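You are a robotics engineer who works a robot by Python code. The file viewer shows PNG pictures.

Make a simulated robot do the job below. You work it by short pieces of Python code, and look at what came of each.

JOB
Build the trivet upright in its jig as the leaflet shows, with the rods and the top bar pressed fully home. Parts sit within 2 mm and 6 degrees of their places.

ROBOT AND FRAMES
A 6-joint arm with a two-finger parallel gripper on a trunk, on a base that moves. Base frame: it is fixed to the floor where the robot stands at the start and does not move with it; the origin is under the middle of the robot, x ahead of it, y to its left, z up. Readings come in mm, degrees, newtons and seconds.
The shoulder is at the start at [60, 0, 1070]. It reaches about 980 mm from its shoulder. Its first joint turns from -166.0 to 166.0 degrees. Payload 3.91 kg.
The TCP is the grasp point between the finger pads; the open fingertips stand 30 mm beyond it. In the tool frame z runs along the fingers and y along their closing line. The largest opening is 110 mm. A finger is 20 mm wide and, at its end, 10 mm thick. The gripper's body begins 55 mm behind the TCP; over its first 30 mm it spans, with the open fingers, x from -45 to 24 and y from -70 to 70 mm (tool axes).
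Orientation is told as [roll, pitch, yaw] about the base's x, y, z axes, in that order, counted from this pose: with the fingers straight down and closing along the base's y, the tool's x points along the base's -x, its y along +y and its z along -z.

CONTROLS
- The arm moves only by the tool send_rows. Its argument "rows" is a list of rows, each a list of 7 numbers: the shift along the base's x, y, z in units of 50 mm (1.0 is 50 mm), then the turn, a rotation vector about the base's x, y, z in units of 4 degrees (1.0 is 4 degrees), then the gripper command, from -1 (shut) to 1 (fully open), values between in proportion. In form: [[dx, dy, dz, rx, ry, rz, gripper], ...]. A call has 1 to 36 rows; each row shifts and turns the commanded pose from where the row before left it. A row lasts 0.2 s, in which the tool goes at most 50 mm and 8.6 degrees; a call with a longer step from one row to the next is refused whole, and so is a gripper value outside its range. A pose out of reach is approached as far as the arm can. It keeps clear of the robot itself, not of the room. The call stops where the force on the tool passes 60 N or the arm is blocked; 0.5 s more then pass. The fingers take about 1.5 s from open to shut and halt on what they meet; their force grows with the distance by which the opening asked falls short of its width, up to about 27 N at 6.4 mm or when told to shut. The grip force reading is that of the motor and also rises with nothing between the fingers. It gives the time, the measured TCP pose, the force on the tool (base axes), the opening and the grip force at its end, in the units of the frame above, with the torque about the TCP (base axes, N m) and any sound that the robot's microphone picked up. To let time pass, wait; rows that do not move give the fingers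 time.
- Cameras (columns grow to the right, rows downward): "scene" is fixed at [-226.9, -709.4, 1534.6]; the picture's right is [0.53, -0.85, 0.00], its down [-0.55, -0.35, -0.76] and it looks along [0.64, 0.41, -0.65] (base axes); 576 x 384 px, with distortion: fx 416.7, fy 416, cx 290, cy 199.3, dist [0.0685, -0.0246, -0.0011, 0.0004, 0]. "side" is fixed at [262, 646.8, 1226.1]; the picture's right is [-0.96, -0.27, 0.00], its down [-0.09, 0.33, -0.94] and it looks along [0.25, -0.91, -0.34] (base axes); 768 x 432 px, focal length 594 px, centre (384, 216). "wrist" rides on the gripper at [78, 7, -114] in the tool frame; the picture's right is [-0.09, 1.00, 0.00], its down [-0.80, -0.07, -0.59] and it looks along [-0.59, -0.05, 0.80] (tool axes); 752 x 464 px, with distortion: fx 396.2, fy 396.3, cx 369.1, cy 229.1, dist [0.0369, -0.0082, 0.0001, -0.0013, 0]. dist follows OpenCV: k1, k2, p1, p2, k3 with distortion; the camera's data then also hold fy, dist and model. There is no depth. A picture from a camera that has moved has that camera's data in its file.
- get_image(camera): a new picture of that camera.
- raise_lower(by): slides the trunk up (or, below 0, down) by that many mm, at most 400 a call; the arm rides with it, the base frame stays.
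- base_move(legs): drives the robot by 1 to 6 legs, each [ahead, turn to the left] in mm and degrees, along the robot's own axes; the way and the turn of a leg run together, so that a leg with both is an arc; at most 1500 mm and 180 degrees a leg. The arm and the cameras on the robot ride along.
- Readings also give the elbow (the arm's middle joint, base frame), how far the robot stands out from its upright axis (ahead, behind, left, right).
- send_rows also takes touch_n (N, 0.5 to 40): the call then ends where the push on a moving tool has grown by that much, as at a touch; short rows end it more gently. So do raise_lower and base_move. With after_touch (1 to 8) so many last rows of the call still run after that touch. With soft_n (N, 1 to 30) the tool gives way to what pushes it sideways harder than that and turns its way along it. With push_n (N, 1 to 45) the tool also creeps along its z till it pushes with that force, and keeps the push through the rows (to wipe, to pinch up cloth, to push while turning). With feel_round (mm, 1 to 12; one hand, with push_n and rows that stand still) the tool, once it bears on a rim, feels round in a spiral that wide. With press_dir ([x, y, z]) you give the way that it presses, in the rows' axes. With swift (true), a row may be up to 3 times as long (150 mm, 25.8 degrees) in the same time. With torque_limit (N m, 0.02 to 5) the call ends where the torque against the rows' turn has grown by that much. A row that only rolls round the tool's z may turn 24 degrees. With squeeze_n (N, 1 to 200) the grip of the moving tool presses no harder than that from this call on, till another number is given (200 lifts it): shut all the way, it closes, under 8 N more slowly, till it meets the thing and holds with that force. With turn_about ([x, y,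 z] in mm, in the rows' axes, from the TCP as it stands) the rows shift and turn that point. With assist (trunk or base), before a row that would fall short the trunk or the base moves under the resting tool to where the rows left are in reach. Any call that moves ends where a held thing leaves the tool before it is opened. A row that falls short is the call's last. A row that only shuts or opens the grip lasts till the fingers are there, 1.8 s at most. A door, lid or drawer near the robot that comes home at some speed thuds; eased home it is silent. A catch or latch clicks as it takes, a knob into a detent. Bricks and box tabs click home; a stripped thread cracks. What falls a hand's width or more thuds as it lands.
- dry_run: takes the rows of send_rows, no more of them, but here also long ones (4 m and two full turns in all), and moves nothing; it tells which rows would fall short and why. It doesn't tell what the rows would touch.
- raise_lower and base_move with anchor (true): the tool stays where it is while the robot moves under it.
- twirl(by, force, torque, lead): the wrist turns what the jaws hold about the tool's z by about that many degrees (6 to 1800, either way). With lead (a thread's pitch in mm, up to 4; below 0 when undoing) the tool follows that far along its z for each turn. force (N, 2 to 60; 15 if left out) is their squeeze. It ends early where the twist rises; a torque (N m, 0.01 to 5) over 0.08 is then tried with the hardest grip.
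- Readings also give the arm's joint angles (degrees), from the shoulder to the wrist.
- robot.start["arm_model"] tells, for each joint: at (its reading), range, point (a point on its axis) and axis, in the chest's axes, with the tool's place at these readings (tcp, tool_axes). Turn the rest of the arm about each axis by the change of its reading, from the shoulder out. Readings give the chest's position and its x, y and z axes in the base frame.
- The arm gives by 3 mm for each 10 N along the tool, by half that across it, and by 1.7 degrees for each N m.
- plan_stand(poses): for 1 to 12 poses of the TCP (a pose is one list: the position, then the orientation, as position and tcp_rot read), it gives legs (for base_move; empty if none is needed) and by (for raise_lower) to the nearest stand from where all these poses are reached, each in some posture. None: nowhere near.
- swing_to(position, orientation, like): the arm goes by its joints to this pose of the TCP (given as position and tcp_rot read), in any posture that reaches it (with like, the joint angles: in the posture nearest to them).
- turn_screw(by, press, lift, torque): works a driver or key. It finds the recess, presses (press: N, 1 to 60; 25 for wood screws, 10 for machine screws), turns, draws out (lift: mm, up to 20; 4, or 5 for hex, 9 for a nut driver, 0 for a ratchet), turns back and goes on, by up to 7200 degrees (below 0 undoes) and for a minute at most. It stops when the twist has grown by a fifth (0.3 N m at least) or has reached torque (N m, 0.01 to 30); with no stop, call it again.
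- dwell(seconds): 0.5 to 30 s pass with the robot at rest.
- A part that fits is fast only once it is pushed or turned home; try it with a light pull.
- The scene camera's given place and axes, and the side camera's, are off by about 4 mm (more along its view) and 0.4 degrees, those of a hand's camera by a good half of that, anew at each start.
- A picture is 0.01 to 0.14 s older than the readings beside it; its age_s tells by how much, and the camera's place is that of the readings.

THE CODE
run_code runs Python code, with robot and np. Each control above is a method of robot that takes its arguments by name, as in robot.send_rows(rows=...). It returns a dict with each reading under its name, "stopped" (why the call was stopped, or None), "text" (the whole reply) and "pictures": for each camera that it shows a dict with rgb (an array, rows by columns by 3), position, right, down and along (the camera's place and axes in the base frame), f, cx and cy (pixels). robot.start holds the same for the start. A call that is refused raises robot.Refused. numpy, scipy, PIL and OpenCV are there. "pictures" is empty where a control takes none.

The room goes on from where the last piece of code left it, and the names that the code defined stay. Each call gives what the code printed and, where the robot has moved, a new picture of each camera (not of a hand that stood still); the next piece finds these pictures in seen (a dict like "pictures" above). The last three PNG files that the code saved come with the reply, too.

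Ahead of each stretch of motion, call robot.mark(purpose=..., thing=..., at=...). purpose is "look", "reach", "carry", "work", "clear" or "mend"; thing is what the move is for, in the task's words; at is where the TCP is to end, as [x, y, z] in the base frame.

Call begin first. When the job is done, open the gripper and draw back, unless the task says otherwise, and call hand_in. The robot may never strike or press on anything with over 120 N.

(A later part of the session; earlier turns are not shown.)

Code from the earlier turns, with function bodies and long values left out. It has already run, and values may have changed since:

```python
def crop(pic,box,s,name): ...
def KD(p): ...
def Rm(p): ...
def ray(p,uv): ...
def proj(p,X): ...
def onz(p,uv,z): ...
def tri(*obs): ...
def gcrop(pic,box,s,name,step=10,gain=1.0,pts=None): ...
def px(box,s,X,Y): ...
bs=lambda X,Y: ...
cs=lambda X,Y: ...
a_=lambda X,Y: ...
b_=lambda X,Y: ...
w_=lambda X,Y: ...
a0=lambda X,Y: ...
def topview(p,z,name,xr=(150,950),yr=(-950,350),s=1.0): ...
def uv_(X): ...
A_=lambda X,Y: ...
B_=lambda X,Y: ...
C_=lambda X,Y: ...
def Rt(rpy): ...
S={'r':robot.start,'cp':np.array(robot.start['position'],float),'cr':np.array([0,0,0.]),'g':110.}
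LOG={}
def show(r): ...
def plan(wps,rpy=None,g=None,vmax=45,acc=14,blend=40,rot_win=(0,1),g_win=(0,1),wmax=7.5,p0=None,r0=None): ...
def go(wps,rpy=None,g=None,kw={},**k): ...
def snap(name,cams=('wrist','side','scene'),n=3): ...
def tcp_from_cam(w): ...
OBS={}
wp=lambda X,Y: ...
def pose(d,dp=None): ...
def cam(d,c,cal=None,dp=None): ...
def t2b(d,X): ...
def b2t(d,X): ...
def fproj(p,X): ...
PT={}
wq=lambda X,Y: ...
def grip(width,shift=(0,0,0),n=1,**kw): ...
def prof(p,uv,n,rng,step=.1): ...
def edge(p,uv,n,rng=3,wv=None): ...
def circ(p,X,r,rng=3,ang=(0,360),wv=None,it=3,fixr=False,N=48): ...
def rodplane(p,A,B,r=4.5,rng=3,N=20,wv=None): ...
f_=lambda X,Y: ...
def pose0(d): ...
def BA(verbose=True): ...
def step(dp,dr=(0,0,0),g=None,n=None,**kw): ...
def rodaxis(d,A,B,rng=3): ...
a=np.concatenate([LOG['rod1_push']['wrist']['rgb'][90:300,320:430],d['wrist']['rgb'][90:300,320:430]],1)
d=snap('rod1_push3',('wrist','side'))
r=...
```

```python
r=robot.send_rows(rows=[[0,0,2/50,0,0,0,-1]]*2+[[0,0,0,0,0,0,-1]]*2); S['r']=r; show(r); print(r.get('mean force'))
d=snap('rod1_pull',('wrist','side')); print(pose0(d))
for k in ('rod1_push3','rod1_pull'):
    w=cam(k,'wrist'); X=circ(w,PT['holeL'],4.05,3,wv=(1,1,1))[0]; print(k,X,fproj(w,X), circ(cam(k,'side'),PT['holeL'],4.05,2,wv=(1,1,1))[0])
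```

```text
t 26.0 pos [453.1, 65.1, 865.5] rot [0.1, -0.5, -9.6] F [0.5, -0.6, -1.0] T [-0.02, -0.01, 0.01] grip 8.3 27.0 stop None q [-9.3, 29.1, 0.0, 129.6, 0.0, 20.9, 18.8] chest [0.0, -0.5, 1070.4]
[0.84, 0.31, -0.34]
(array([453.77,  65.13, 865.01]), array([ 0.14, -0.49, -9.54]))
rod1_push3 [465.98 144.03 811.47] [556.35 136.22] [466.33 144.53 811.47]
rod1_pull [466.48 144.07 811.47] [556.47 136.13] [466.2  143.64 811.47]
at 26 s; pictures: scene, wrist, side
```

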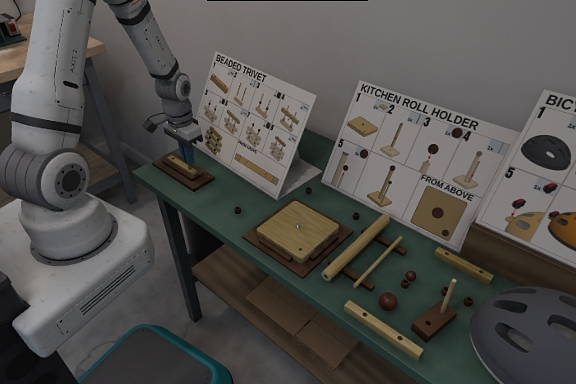

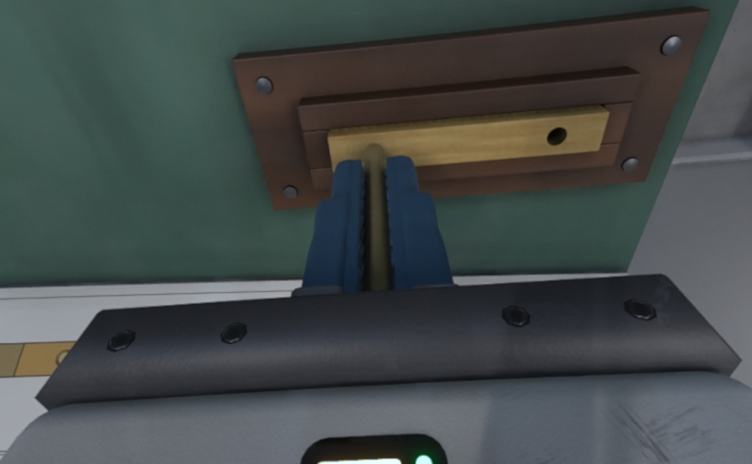

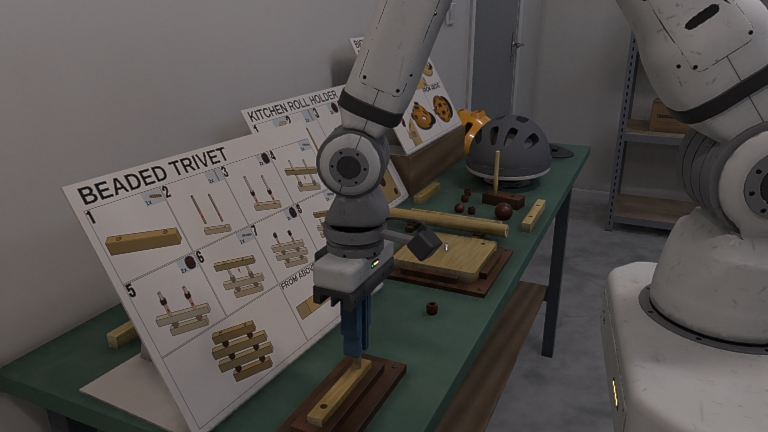

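```python
r=robot.send_rows(rows=[[0,0,2.5/50,0,0,0,-1]]+[[0,0,0,0,0,0,-1]]*2); S['r']=r; show(r); print(r.get('mean force'))
d=snap('rod1_pull2',('wrist','side')); print(pose0(d))
for k in ('rod1_pull','rod1_pull2'):
    w=cam(k,'wrist'); X=circ(w,PT['holeL'],4.05,3,wv=(1,1,1))[0]; print(k,X,fproj(w,X), circ(cam(k,'side'),PT['holeL'],4.05,2,wv=(1,1,1))[0])
a=np.concatenate([LOG[k]['side']['rgb'][340:432,290:400] for k in ('rod1_push3','rod1_pull2')],1)
gcrop(a,(0,0,220,92),6,'b.png',gain=2)
```

```text
t 26.7 pos [453.2, 65.9, 866.4] rot [0.1, -0.6, -9.5] F [1.2, -0.6, -1.0] T [-0.04, -0.07, 0.01] grip 8.3 26.9 stop None q [-9.5, 28.8, 0.0, 129.6, -0.2, 21.0, 19.1] chest [0.1, -0.5, 1070.5]
[0.82, -0.35, -0.82]
(array([453.99,  65.95, 867.07]), array([ 0.06, -0.58, -9.46]))
rod1_pull [466.48 144.07 811.47] [556.47 136.13] [466.2  143.64 811.47]
rod1_pull2 [467.71 145.5  811.47] [556.32 136.16] [467.16 142.4  811.47]
at 27 s; pictures: scene, wrist, side, b.png
```

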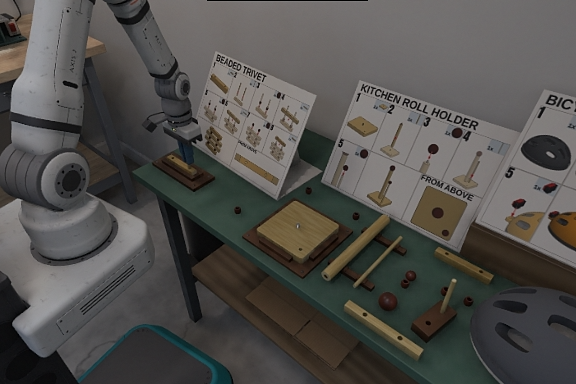

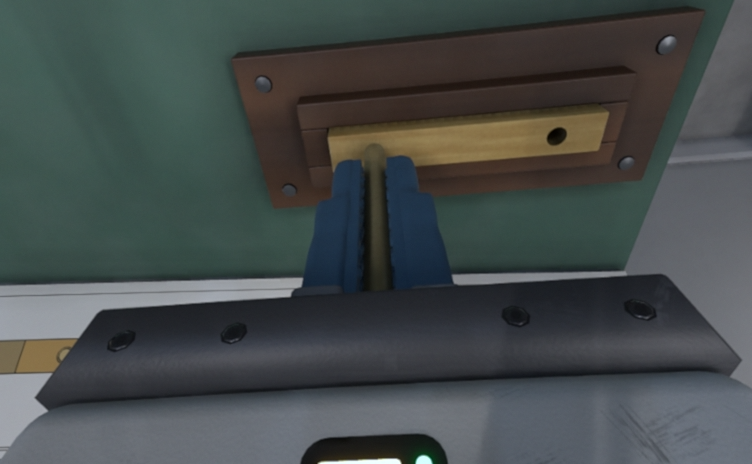

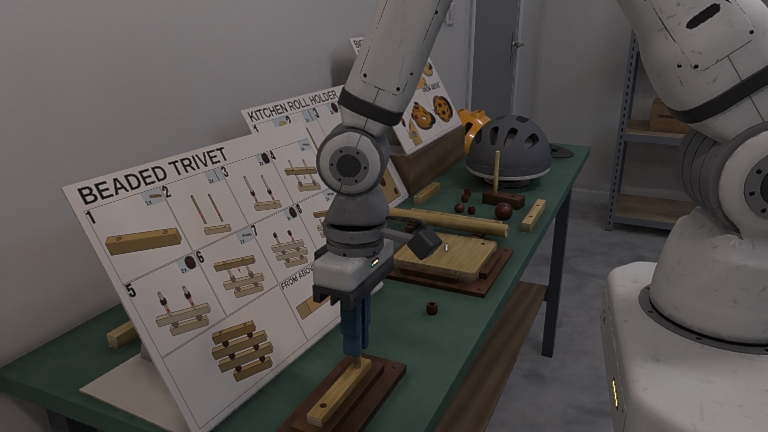

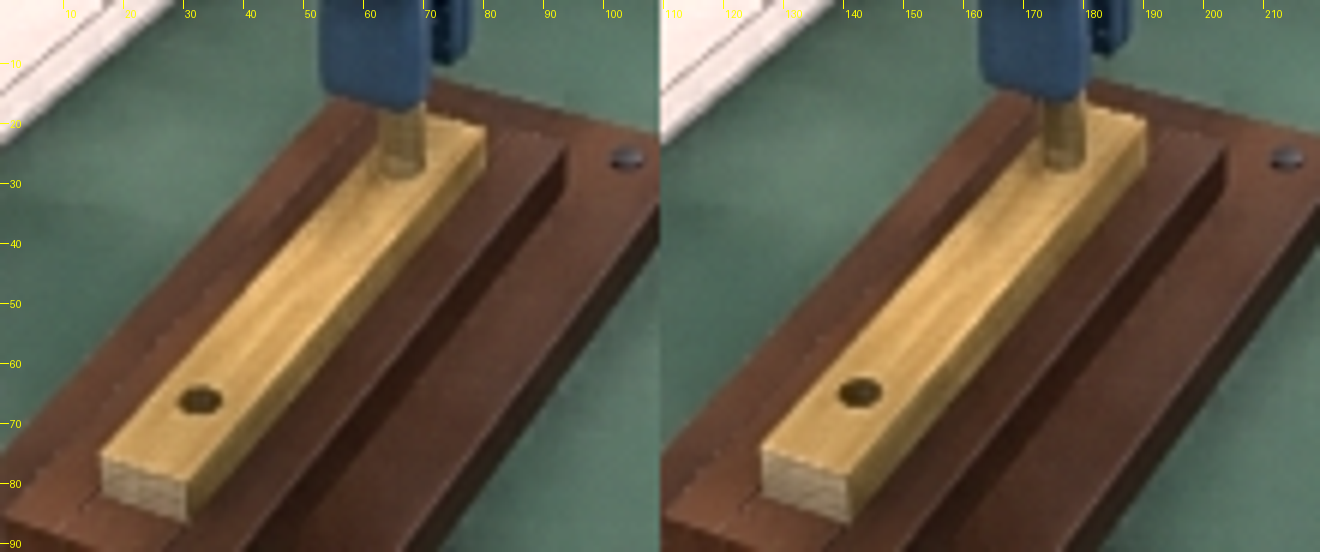

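```python
robot.mark(purpose='work',thing='first rod',at=[453.7,65.2,865])
r=robot.send_rows(rows=[[0,0,-1.8/50,0,0,0,-1]]*2); S['r']=r; show(r)
robot.mark(purpose='clear',thing='first rod',at=[453.7,65.2,990])
r=grip(30)
S['cp']=np.array(r['position'],float); S['cr']=np.array(r['tcp_rot'],float)
go([[453.7,65.2,990]],[0,0,-9.4])
d=snap('rod1_done'); print(pose0(d))
L1,L2=401.6,372.
def arm(sh,tcp,zt=np.array([0,0,-1.])):
    W=np.array(tcp,float)-205*zt; dv=W-sh; h=np.hypot(dv[0],dv[1]); D=np.linalg.norm(dv)
    if D>L1+L2-1 or D<292: return None
    e=np.arctan2(-dv[2],h)+np.arccos((D*D+L2*L2-L1*L1)/(2*D*L2))+np.radians(5.8)
    f=np.r_[-dv[:2]/h*np.cos(e),np.sin(e)]
    return D,W,f,np.degrees(np.arccos(f@-zt))*np.sign(np.pi/2-e)
print(tri((cam(d,'scene'),bs(1060,333)),(cam(d,'side'),(302,118))))
TL=uv_(PT['leafTL']); TR=uv_(tri((cam(d,'scene'),bs(1060,333)),(cam(d,'side'),(302,118)))[0]); print(TL,TR)
def clr(W,f):
    e=(TR-TL)/np.linalg.norm(TR-TL); q=W+np.outer(np.linspace(0,300,61),f)-TL; q-=np.outer(q@e,e); return np.linalg.norm(q,axis=1).min()
for su in (100,130,160):
  for sv in (-20,-60,-100,-140):
    o=[]
    for tilt in (0,5,10):
        zt=np.array([-np.sin(np.radians(tilt)),0,-np.cos(np.radians(tilt))])
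        a=arm(np.array([su,sv,1185]),np.array([784,114,793])-23*zt,zt); o.append(None if a is None else round(clr(a[1],a[2])))
    sh=np.array([su,sv,1070.])
    f=lambda t,s=sh:round(np.linalg.norm(np.array(t)+[0,0,205]-s))
    print(su,sv,o,'top',f([630,-608,815]),'b6',f([545,-661,814]),'b1',f([421,-79,814]),f([421,-79,814],sh+[0,0,115]),'j6 jig',round(arm(sh,[437,138,865])[3]),round(arm(sh,[437,178,950])[3]))
```

```text
t 27.4 pos [453.0, 64.6, 865.2] rot [0.2, -0.6, -9.3] F [1.8, -0.5, 3.1] T [-0.01, -0.17, 0.01] grip 8.3 27.1 stop None q [-9.4, 29.1, 0.0, 129.7, -0.1, 20.6, 18.9] chest [-0.1, -0.5, 1070.6]
t 28.1 pos [452.5, 65.1, 865.2] rot [0.5, -0.3, -9.7] F [-0.3, -0.4, 6.1] T [0.03, 0.03, 0.01] grip 30.3 0.1 stop None q [-9.2, 29.1, 0.0, 129.7, 1.2, 20.8, 17.6] chest [-0.4, -0.6, 1070.5]
t 29.7 pos [454.6, 63.4, 989.5] rot [-0.2, -0.2, -9.0] F [0.9, -0.6, -0.4] T [0.04, -0.02, -0.01] grip 30.3 0.0 stop None q [-9.3, 13.2, 0.0, 126.1, -0.3, 40.6, 18.5] chest [0.0, -0.6, 1070.5]
  err [ 0.9 -1.8 -0.5] rows 6
(array([454.55,  63.2 , 989.48]), array([-0.18, -0.23, -8.96]))
(array([ 641.25, -243.4 , 1046.4 ]), [array([ 0.1, -0.4]), array([0.3, 0.5])])
[ 700.68  283.09 1044.03] [ 672.16 -136.57 1046.4 ]
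100 -20 [47, 52, 49] top 793 b6 782 b1 330 366 j6 jig 19 34
100 -60 [45, 48, 42] top 764 b6 750 b1 326 362 j6 jig 21 35
100 -100 [42, 43, None] top 736 b6 718 b1 326 362 j6 jig 23 37
100 -140 [37, 33, None] top 709 b6 687 b1 331 366 j6 jig 25 39
130 -20 [56, 64, 67] top 773 b6 765 b1 301 340 j6 jig 16 32
130 -60 [54, 61, 64] top 744 b6 732 b1 296 336 j6 jig 18 34
130 -100 [52, 58, 59] top 715 b6 700 b1 296 336 j6 jig 20 35
130 -140 [48, 53, 50] top 687 b6 668 b1 302 341 j6 jig 23 38
160 -20 [63, 73, 80] top 754 b6 749 b1 272 315 j6 jig 14 31
160 -60 [61, 71, 78] top 724 b6 716 b1 267 310 j6 jig 16 32
160 -100 [59, 69, 74] top 694 b6 682 b1 267 310 j6 jig 18 34
160 -140 [57, 65, 69] top 665 b6 650 b1 273 315 j6 jig 21 36
at 30 s; pictures: scene, wrist, side
```

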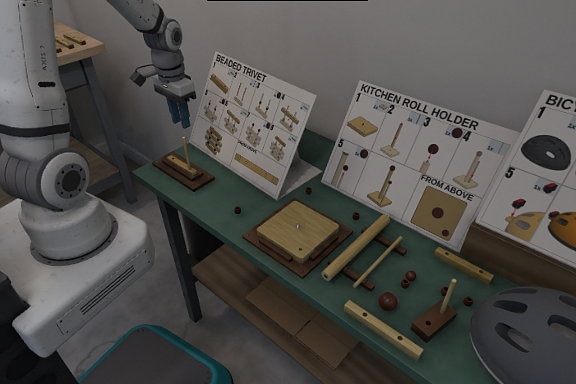

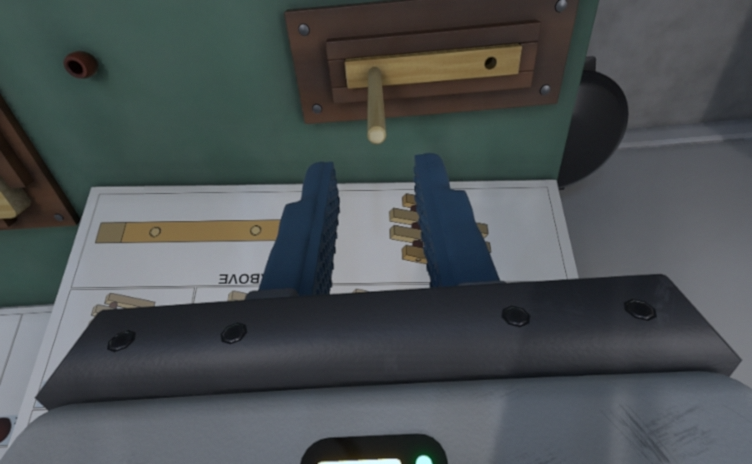

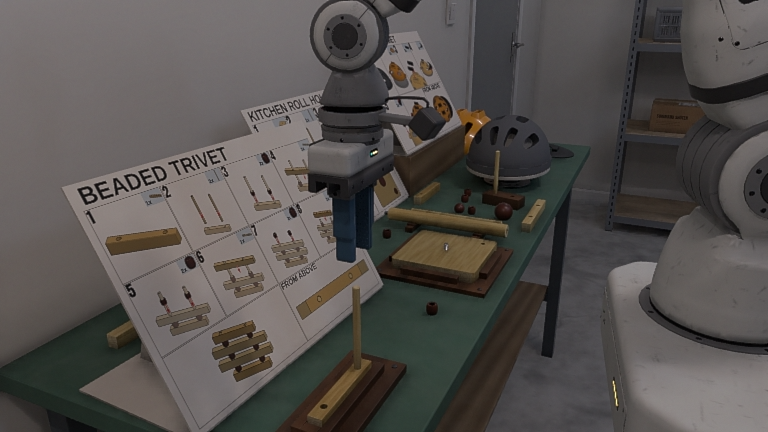

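```python
d=LOG['rod1_done']; w=cam(d,'wrist')
print('holeL',circ(w,PT['holeL'],4.05,3,wv=(1,1,1))[:3],circ(cam(d,'side'),PT['holeL'],4.05,2,wv=(1,1,1))[:3])
print(rodaxis(d,PT['holeR']+[0,0,35],PT['holeR']+[0,0,100]))
def sync():
    S['cp']=np.array(S['r']['position'],float); S['cr']=np.array(S['r']['tcp_rot'],float)
robot.mark(purpose='reach',thing='second rod',at=[362,-702,960])
r=robot.base_move(legs=[[0,-55]]); S['r']=r; print(r['text']); sync()
rows,*_=plan([[362,-690,990],[362,-702,960]],[0,0,-64],30)
t=robot.dry_run(rows=rows)['text']; print(t)
if not r['stopped'] and 'every row' in t:
    go([[360,-680,988],[362,-702,958]],[0,0,-64],30)
    d=snap('rodF_pre'); print(pose0(d)); w=cam(d,'wrist')
    gcrop(w,(200,0,560,280),4,'a.png',gain=1.7,pts=fproj(w,[PT[k] for k in ('rodFtop','hA','hB','hC','hD','bead4','bead5','bead6','ball2','ball','long_h2')]))
```

```text
holeL (array([466.71, 142.96, 811.47]), np.float64(3.9865239888864012), np.float64(0.023989112442919236)) (array([466.1 , 143.88, 811.47]), np.float64(4.022071048386961), np.float64(0.056598840470160505))
widths 9.0996243494687 9.007836539309217 res 0.023944008862565647 0.058829229642025804
(array([452.9 ,  64.44, 846.48]), array([453.29,  64.43, 911.48]))
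t: 33.1
position: [330.5, -322.1, 990.5]
tcp_rot: [-0.2, 0.3, -63.7]
contact_force: [-0.4, -0.3, 0.1]
torque: [0.05, -0.02, -0.04]
grip_width: 30.3
grip_force: 0.0
joint angles: [-9.2, 13.4, 0.0, 125.8, -0.3, 41.1, 18.4]
elbow: [143.0, -132.4, 1449.7]
trunk travel left (down, up): [-495.0, 115.0]
robot x, y, heading: [15.2, 11.3, -54.7]
stands out: [507.0, 260.0, 263.0, 263.0]
chest position: [15.7, 11.4, 1069.3]
chest axes: [[0.5775, -0.8164, 0.0001], [0.8164, 0.5775, 0.0001], [-0.0001, 0.0, 1.0]]
every row is in reach
t 36.1 pos [362.5, -702.3, 956.2] rot [-0.1, 0.1, -64.2] F [0.3, -0.1, -0.3] T [-0.03, -0.01, 0.0] grip 30.3 0.0 stop None q [10.2, 61.1, 0.0, 45.4, -0.1, 73.6, -0.7] chest [15.9, 11.3, 1069.3]
  err [ 0.5 -0.3 -1.8] rows 12
(array([ 362.58, -702.18,  956.12]), array([ -0.1 ,   0.11, -64.17]))
at 36 s; pictures: scene, wrist, side, a.png
```

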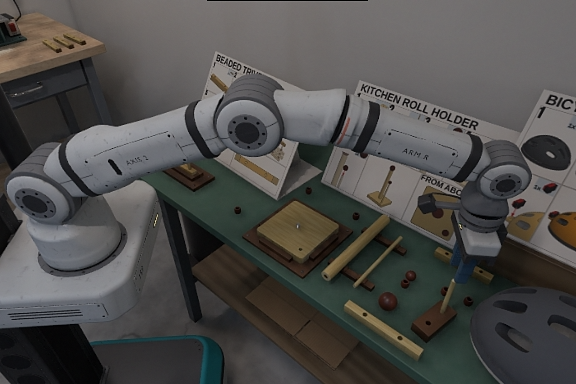

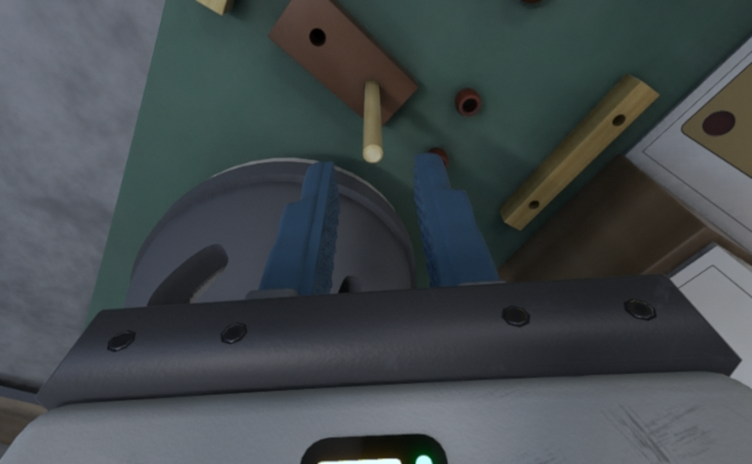

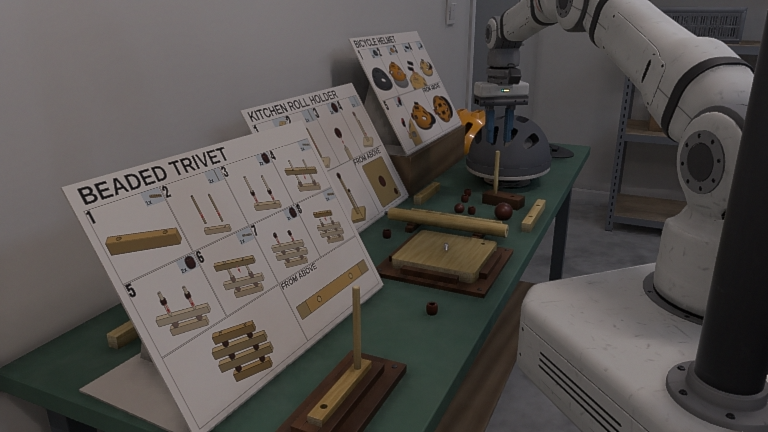

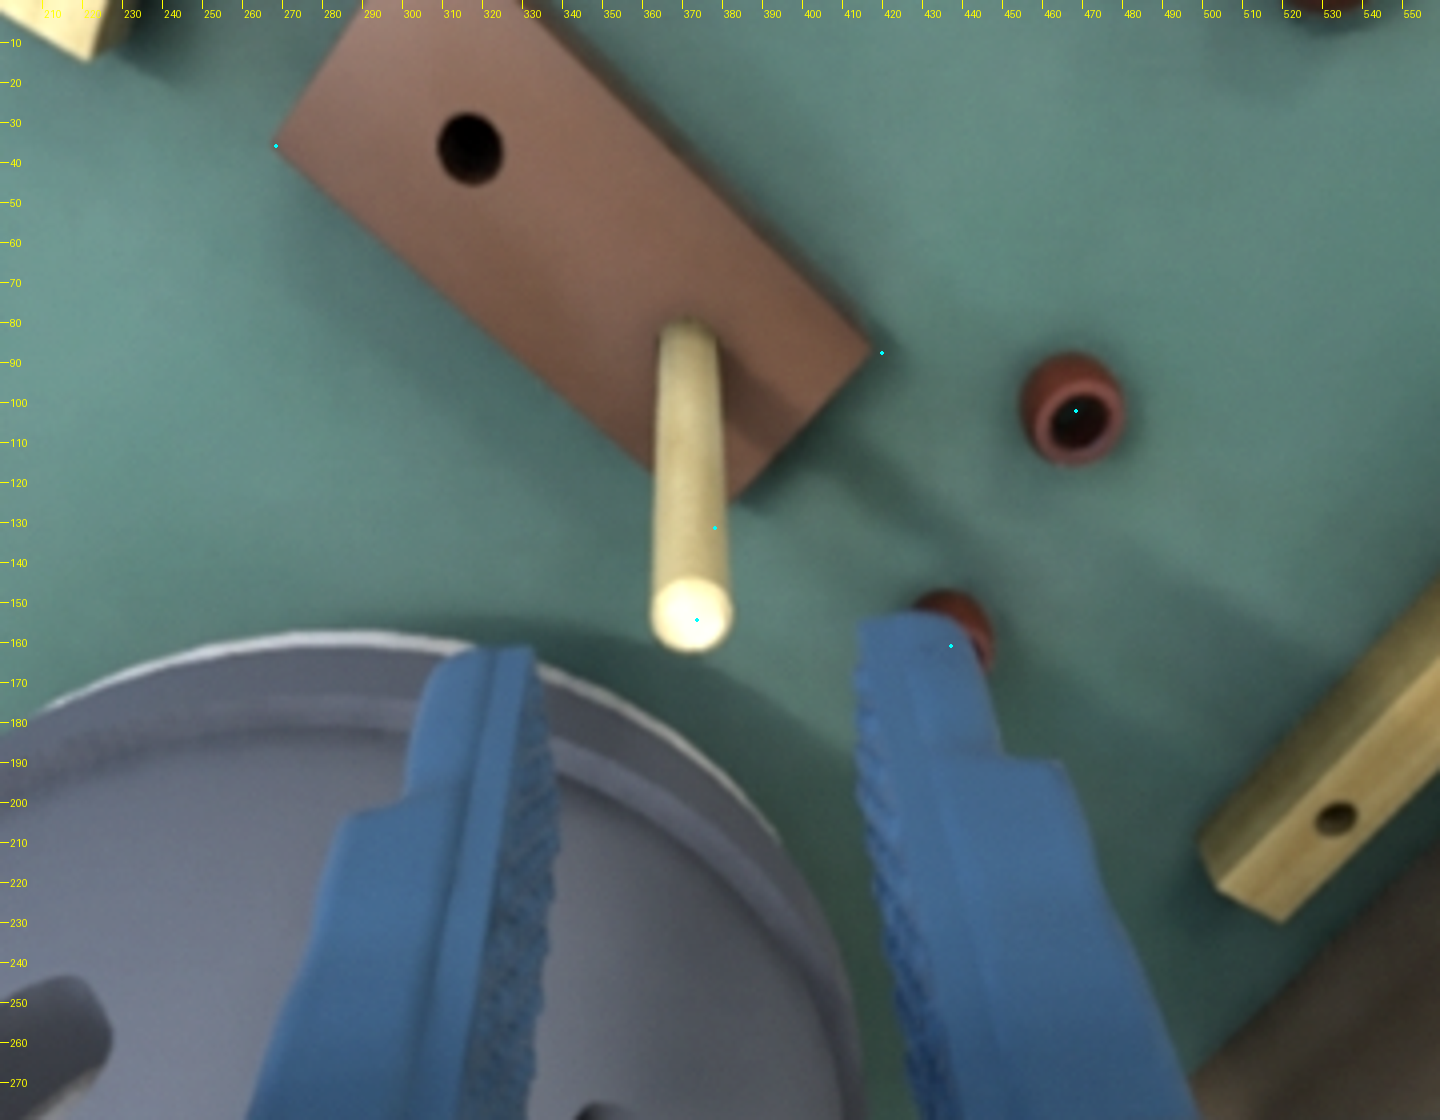

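```python
d=LOG['rodF_pre']; w=cam(d,'wrist'); g_=lambda X,Y:px((200,0),4,X,Y)
Xr=onz(w,g_(692,617),904.2); print(Xr,b2t(d,Xr))
OBS['rodFtop'].append(('rodF_pre','wrist',g_(692,617),.5)); OBS['hA'].append(('rodF_pre','wrist',g_(270,146),.5)); OBS['hD'].append(('rodF_pre','wrist',g_(874,349),.5)); OBS['bead5'].append(('rodF_pre','wrist',g_(1073,409),.5))
robot.mark(purpose='reach',thing='second rod',at=[Xr[0],Xr[1],853])
go([[Xr[0]-.3,Xr[1]+.1,854]],acc=10)
r=grip(0)
d=snap('rodF_grip',('wrist','side')); print(pose0(d))
if 4<r['grip_width']<10:
    robot.mark(purpose='carry',thing='second rod',at=[466.2,143.5,890])
    c=S['cp']
    go([c+[0,0,30]],acc=8,vmax=14)
    go([c+[0,0,120],[455,-100,1030],[466.2,143.5,1030],[466.2,143.5,892]],[0,0,-9.3],blend=[60,100,50],rot_win=(.15,.8))
    d=snap('rod2_pre'); print(pose0(d))
    A,B=rodaxis(d,*t2b(d,[[0,0,44],[0,0,62]])); print(A,B)
    w=cam(d,'wrist'); s=cam(d,'side')
    gcrop(w,(335,80,425,180),9,'b.png',gain=1.8,pts=fproj(w,PT['holeL']))
    gcrop(s,(290,342,360,432),10,'c.png',gain=2,pts=fproj(s,[PT['holeL'],A,B]))
```

```text
[ 361.36 -701.66  904.2 ] [ 0.9  -0.78 51.93]
t 37.9 pos [361.3, -701.2, 853.1] rot [-0.1, 0.1, -64.2] F [0.3, 0.2, 0.0] T [-0.02, 0.0, -0.02] grip 30.3 0.2 stop None q [10.3, 67.5, 0.0, 48.8, -0.1, 63.9, -0.8] chest [16.0, 11.1, 1069.3]
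  err [ 0.24  0.36 -0.9 ] rows 7
t 38.6 pos [361.4, -701.4, 852.7] rot [-0.1, 0.1, -64.2] F [0.1, -0.6, 0.3] T [-0.03, 0.0, 0.0] grip 8.0 26.8 stop None q [10.3, 67.6, 0.0, 48.6, -0.1, 63.9, -0.8] chest [16.0, 11.2, 1069.3]
(array([ 360.96, -701.7 ,  852.55]), array([ -0.17,   0.06, -64.2 ]))
t 39.8 pos [361.1, -700.9, 883.3] rot [-0.1, 0.1, -64.2] F [0.0, -0.3, 0.7] T [0.02, 0.0, 0.01] grip 8.1 27.6 stop None q [10.4, 65.2, 0.0, 48.6, -0.1, 66.3, -0.9] chest [15.9, 11.4, 1069.3]
  err [ 0.04  0.66 -0.7 ] rows 4
t 45.7 pos [466.5, 141.9, 890.6] rot [-0.1, -0.1, -9.3] F [-0.6, -0.5, 0.4] T [0.0, 0.01, -0.04] grip 8.1 26.4 stop None q [-78.2, 30.3, 0.0, 119.6, -0.3, 30.2, 33.1] chest [15.8, 11.4, 1069.3]
  err [ 0.3 -1.6 -1.4] rows 27
(array([466.81, 141.97, 890.67]), array([-0.18, -0.12, -9.31]))
widths 9.182635890629555 9.182742974685738 res 0.017555271832235722 0.06025536106236151
[467.46 141.79 846.67] [467.87 141.57 828.67]
at 46 s; pictures: scene, wrist, side, b.png, c.png
```

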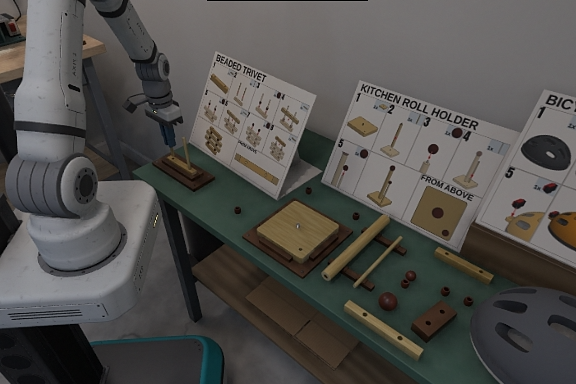

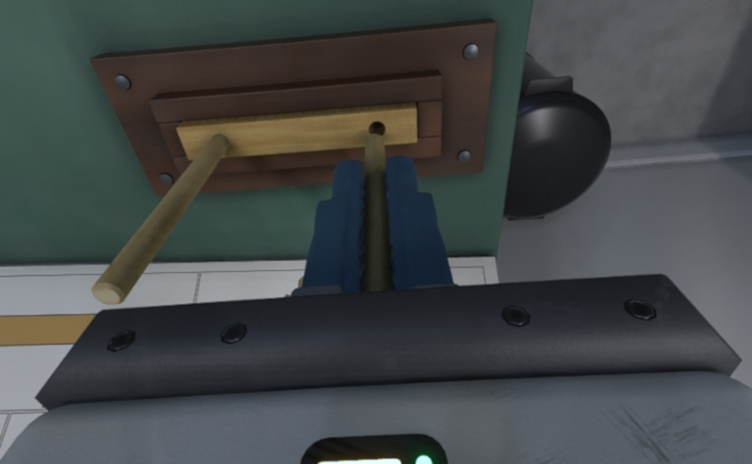

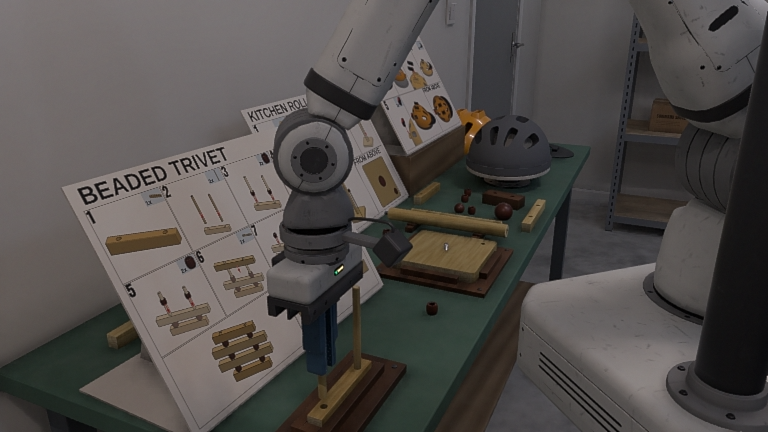

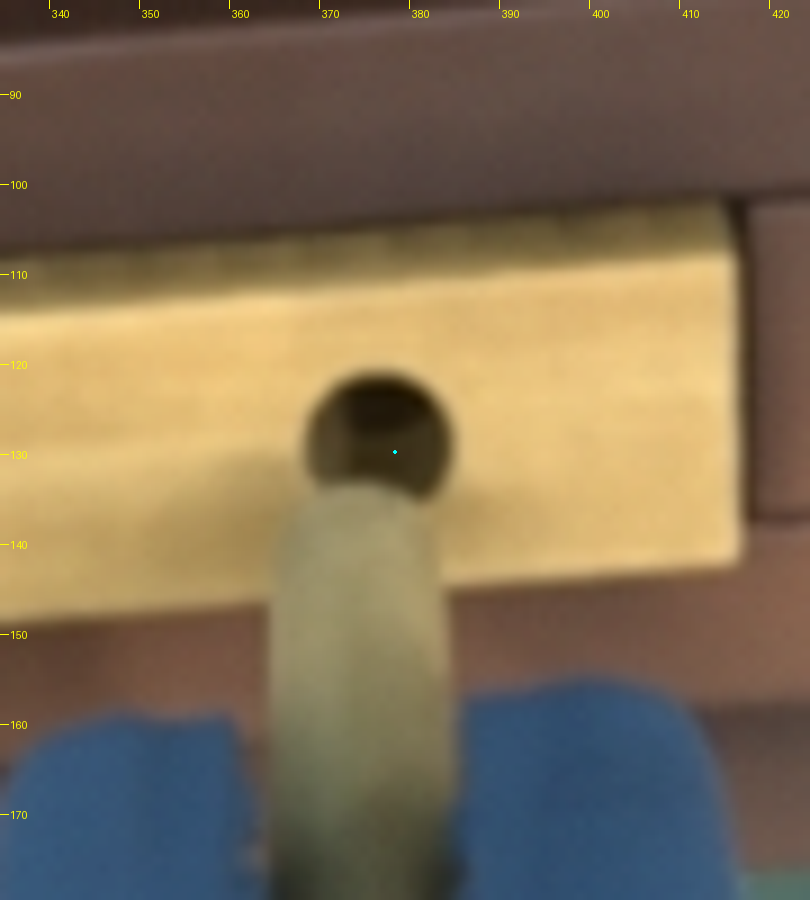

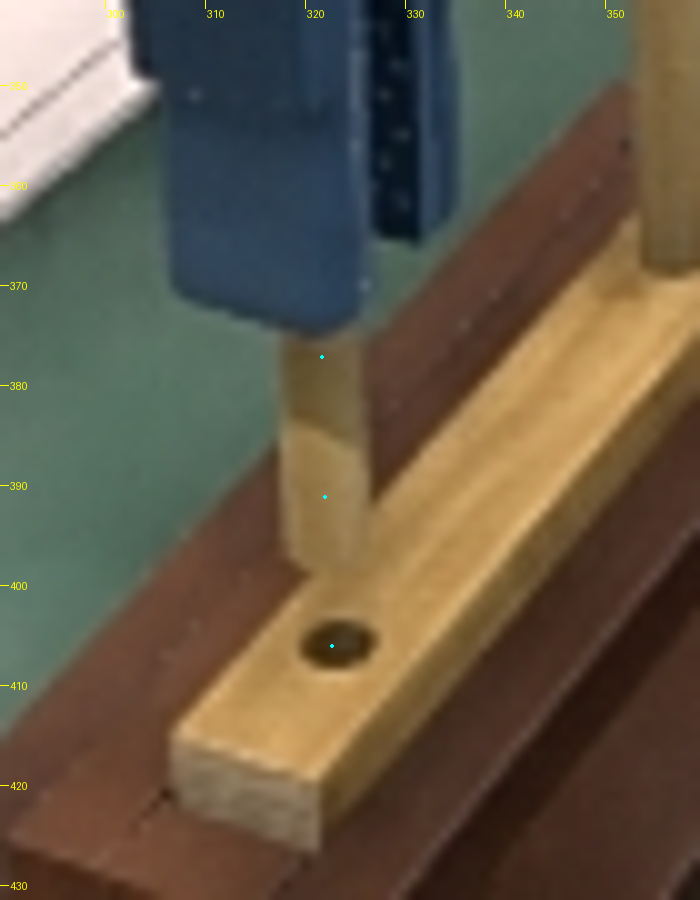

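```python
d=LOG['rod2_pre']; w=cam(d,'wrist'); s=cam(d,'side')
h1=circ(w,PT['holeL']+[-.5,-.8,0],4.05,2.5,ang=(70,280),wv=(1,1,1))[0]; h2=circ(s,PT['holeL'],4.05,2,wv=(1,1,1))[0]
HL,e=tri((w,fproj(w,h1)),(s,fproj(s,h2))); print(h1,h2,HL,e)
off=HL[:2]-(A[:2]*.3+B[:2]*.7); print(off)
robot.mark(purpose='carry',thing='second rod',at=[HL[0],HL[1],880])
r=robot.send_rows(rows=[[off[0]/50,off[1]/50,-3/50,.15/4,0,0,-1],[0,0,-3.5/50,0,0,0,-1],[0,0,-2.5/50,0,0,0,-1],[0,0,-1.5/50,0,0,0,-1]],touch_n=5); S['r']=r; show(r)
d=snap('rod2_low',('wrist','side')); print(pose0(d))
A,B=rodaxis(d,*t2b(d,[[0,0,44],[0,0,58]])); print(A,B)
w=cam(d,'wrist'); s=cam(d,'side')
gcrop(w,(335,100,425,180),9,'b.png',gain=1.8,pts=fproj(w,HL))
gcrop(s,(290,362,360,432),10,'c.png',gain=2,pts=fproj(s,[HL,A,B]))
```

```text
[466.1  143.34 811.47] [466.06 143.81 811.47] [466.27 143.3  811.05] [array([-0., -0.]), array([-0., -0.])]
[-1.48  1.66]
t 46.9 pos [465.5, 144.8, 881.9] rot [-0.1, 0.0, -9.3] F [0.6, -0.1, 0.4] T [0.0, -0.01, -0.02] grip 8.1 26.8 stop None q [-78.6, 31.3, 0.0, 119.7, -0.3, 29.0, 33.5] chest [16.0, 11.5, 1069.3]
(array([465.63, 145.53, 881.53]), array([-0.14, -0.05, -9.32]))
widths 9.19210280217894 10.11406831319992 res 0.13518444921468437 0.6710103390390892
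[466.24 144.67 837.53] [465.63 145.87 823.53]
at 47 s; pictures: scene, wrist, side, b.png, c.png
```

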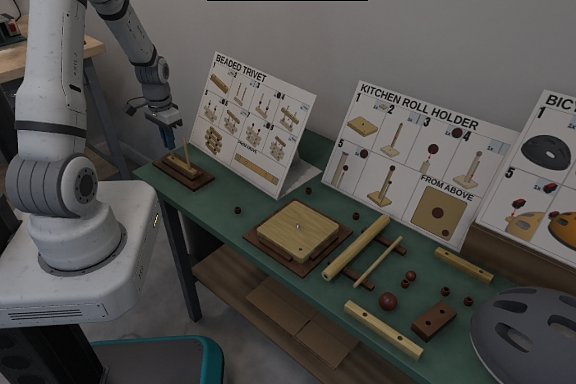

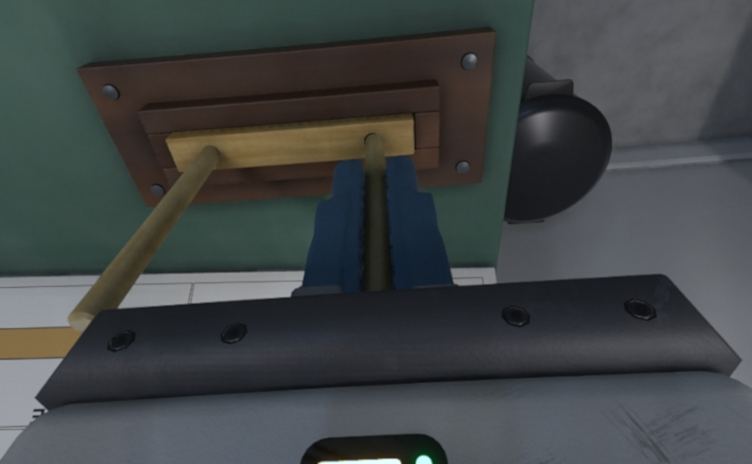

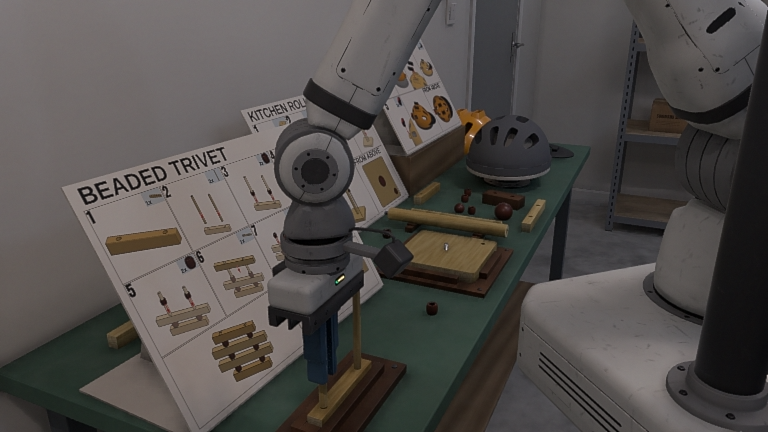

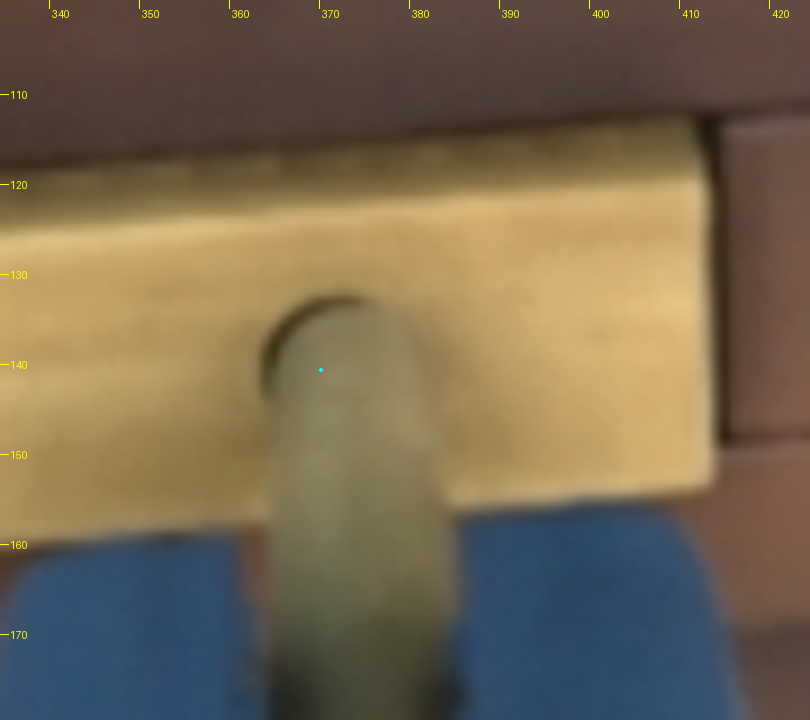

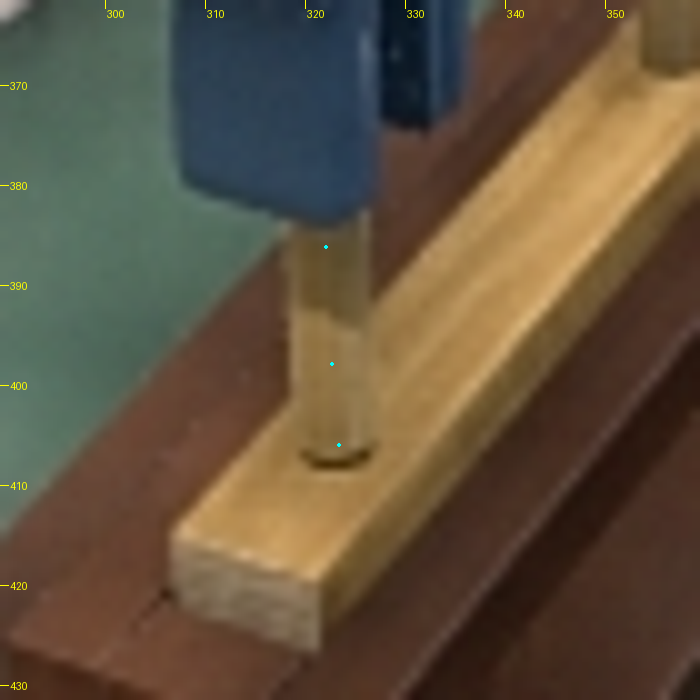

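```python
robot.mark(purpose='work',thing='second rod',at=[HL[0],HL[1],865])
r=robot.send_rows(rows=[[-.1/50,-1.3/50,-1/50,0,0,0,-1],[0,0,-2/50,0,0,0,-1],[0,0,-2/50,0,0,0,-1]],touch_n=5); S['r']=r; show(r)
r=robot.send_rows(rows=[[0,0,0,0,0,0,-1]]*10,push_n=42,feel_round=2); S['r']=r; print(r['text'])
d=snap('rod2_push',('wrist','side')); print(pose0(d))
```

```text
t 48.0 pos [463.8, 143.7, 881.0] rot [0.0, -0.1, -9.3] F [-0.8, 0.1, 0.8] T [0.03, 0.0, 0.03] grip 8.1 27.0 stop stopped in row 3: the force on the tool changed by as much as was asked; the commanded pose now lies on the row's line, as far along as the tool got q [-78.4, 31.4, 0.0, 120.0, -0.3, 28.6, 33.3] chest [15.8, 11.5, 1069.2]
t: 55.9
position: [467.7, 144.5, 865.3]
tcp_rot: [0.0, -0.2, -9.3]
contact_force: [-0.3, -0.7, 4.1]
mean force: [0.05, -0.27, 16.23]
torque: [0.0, 0.04, 0.01]
grip_width: 8.1
grip_force: 27.8
joint angles: [-78.5, 33.5, 0.0, 119.6, -0.5, 26.8, 33.6]
elbow: [282.3, 63.5, 1383.9]
joints allow a turn about the tool's z of: [140.0, -200.0]
the tool went since the first touch: [2.0, 1.7, -15.3]
trunk travel left (down, up): [-495.0, 115.0]
robot x, y, heading: [15.2, 11.3, -54.7]
stands out: [260.0, 260.0, 501.0, 263.0]
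chest position: [15.5, 11.4, 1068.8]
chest axes: [[0.5775, -0.8164, 0.0002], [0.8164, 0.5775, 0.0003], [-0.0003, 0.0, 1.0]]
stopped in row 10: it sank and bears again, or is held from two sides; the commanded pose is now the measured one
(array([467.06, 145.43, 865.15]), array([-0.07, -0.24, -9.3 ]))
at 56 s; pictures: scene, wrist, side
```

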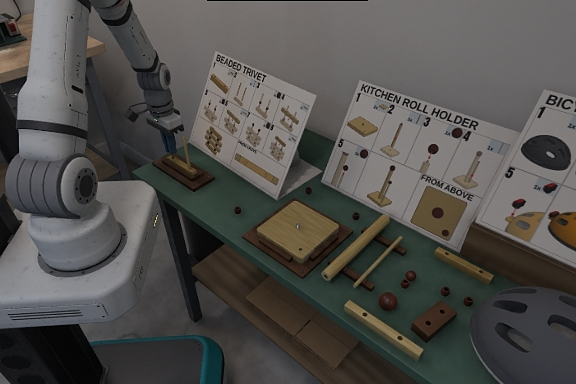

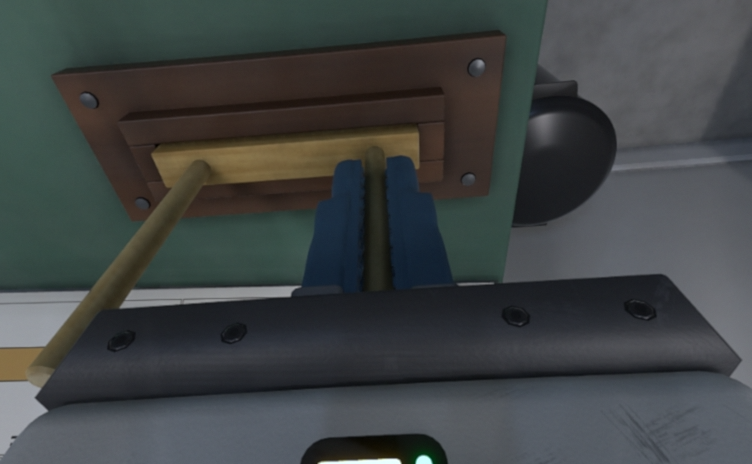

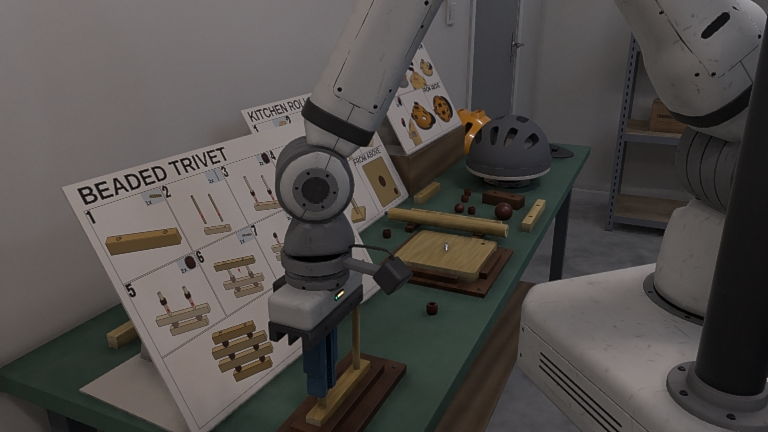

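```python
r=robot.send_rows(rows=[[0,0,2/50,0,0,0,-1]]*2+[[0,0,0,0,0,0,-1]]); S['r']=r; show(r)
d=snap('rod2_pull',('wrist','side')); print(pose0(d))
a=np.concatenate([LOG[k]['side']['rgb'][340:432,290:400] for k in ('rod2_push','rod2_pull')],1)
gcrop(a,(0,0,220,92),6,'b.png',gain=2)
a=np.concatenate([LOG[k]['wrist']['rgb'][50:220,60:500] for k in ('rod2_push','rod2_pull')],0)
gcrop(a,(0,0,440,340),3,'c.png',gain=1.6,step=20)
```

```text
t 56.7 pos [467.3, 144.5, 867.3] rot [-0.1, -0.1, -9.3] F [-0.6, 0.7, 0.0] T [0.0, -0.01, 0.01] grip 8.1 27.4 stop None q [-78.5, 33.1, 0.0, 119.6, -0.4, 27.3, 33.4] chest [15.8, 11.5, 1069.2]
(array([467.58, 144.61, 867.16]), array([-0.14, -0.12, -9.3 ]))
at 57 s; pictures: scene, wrist, side, b.png, c.png
```

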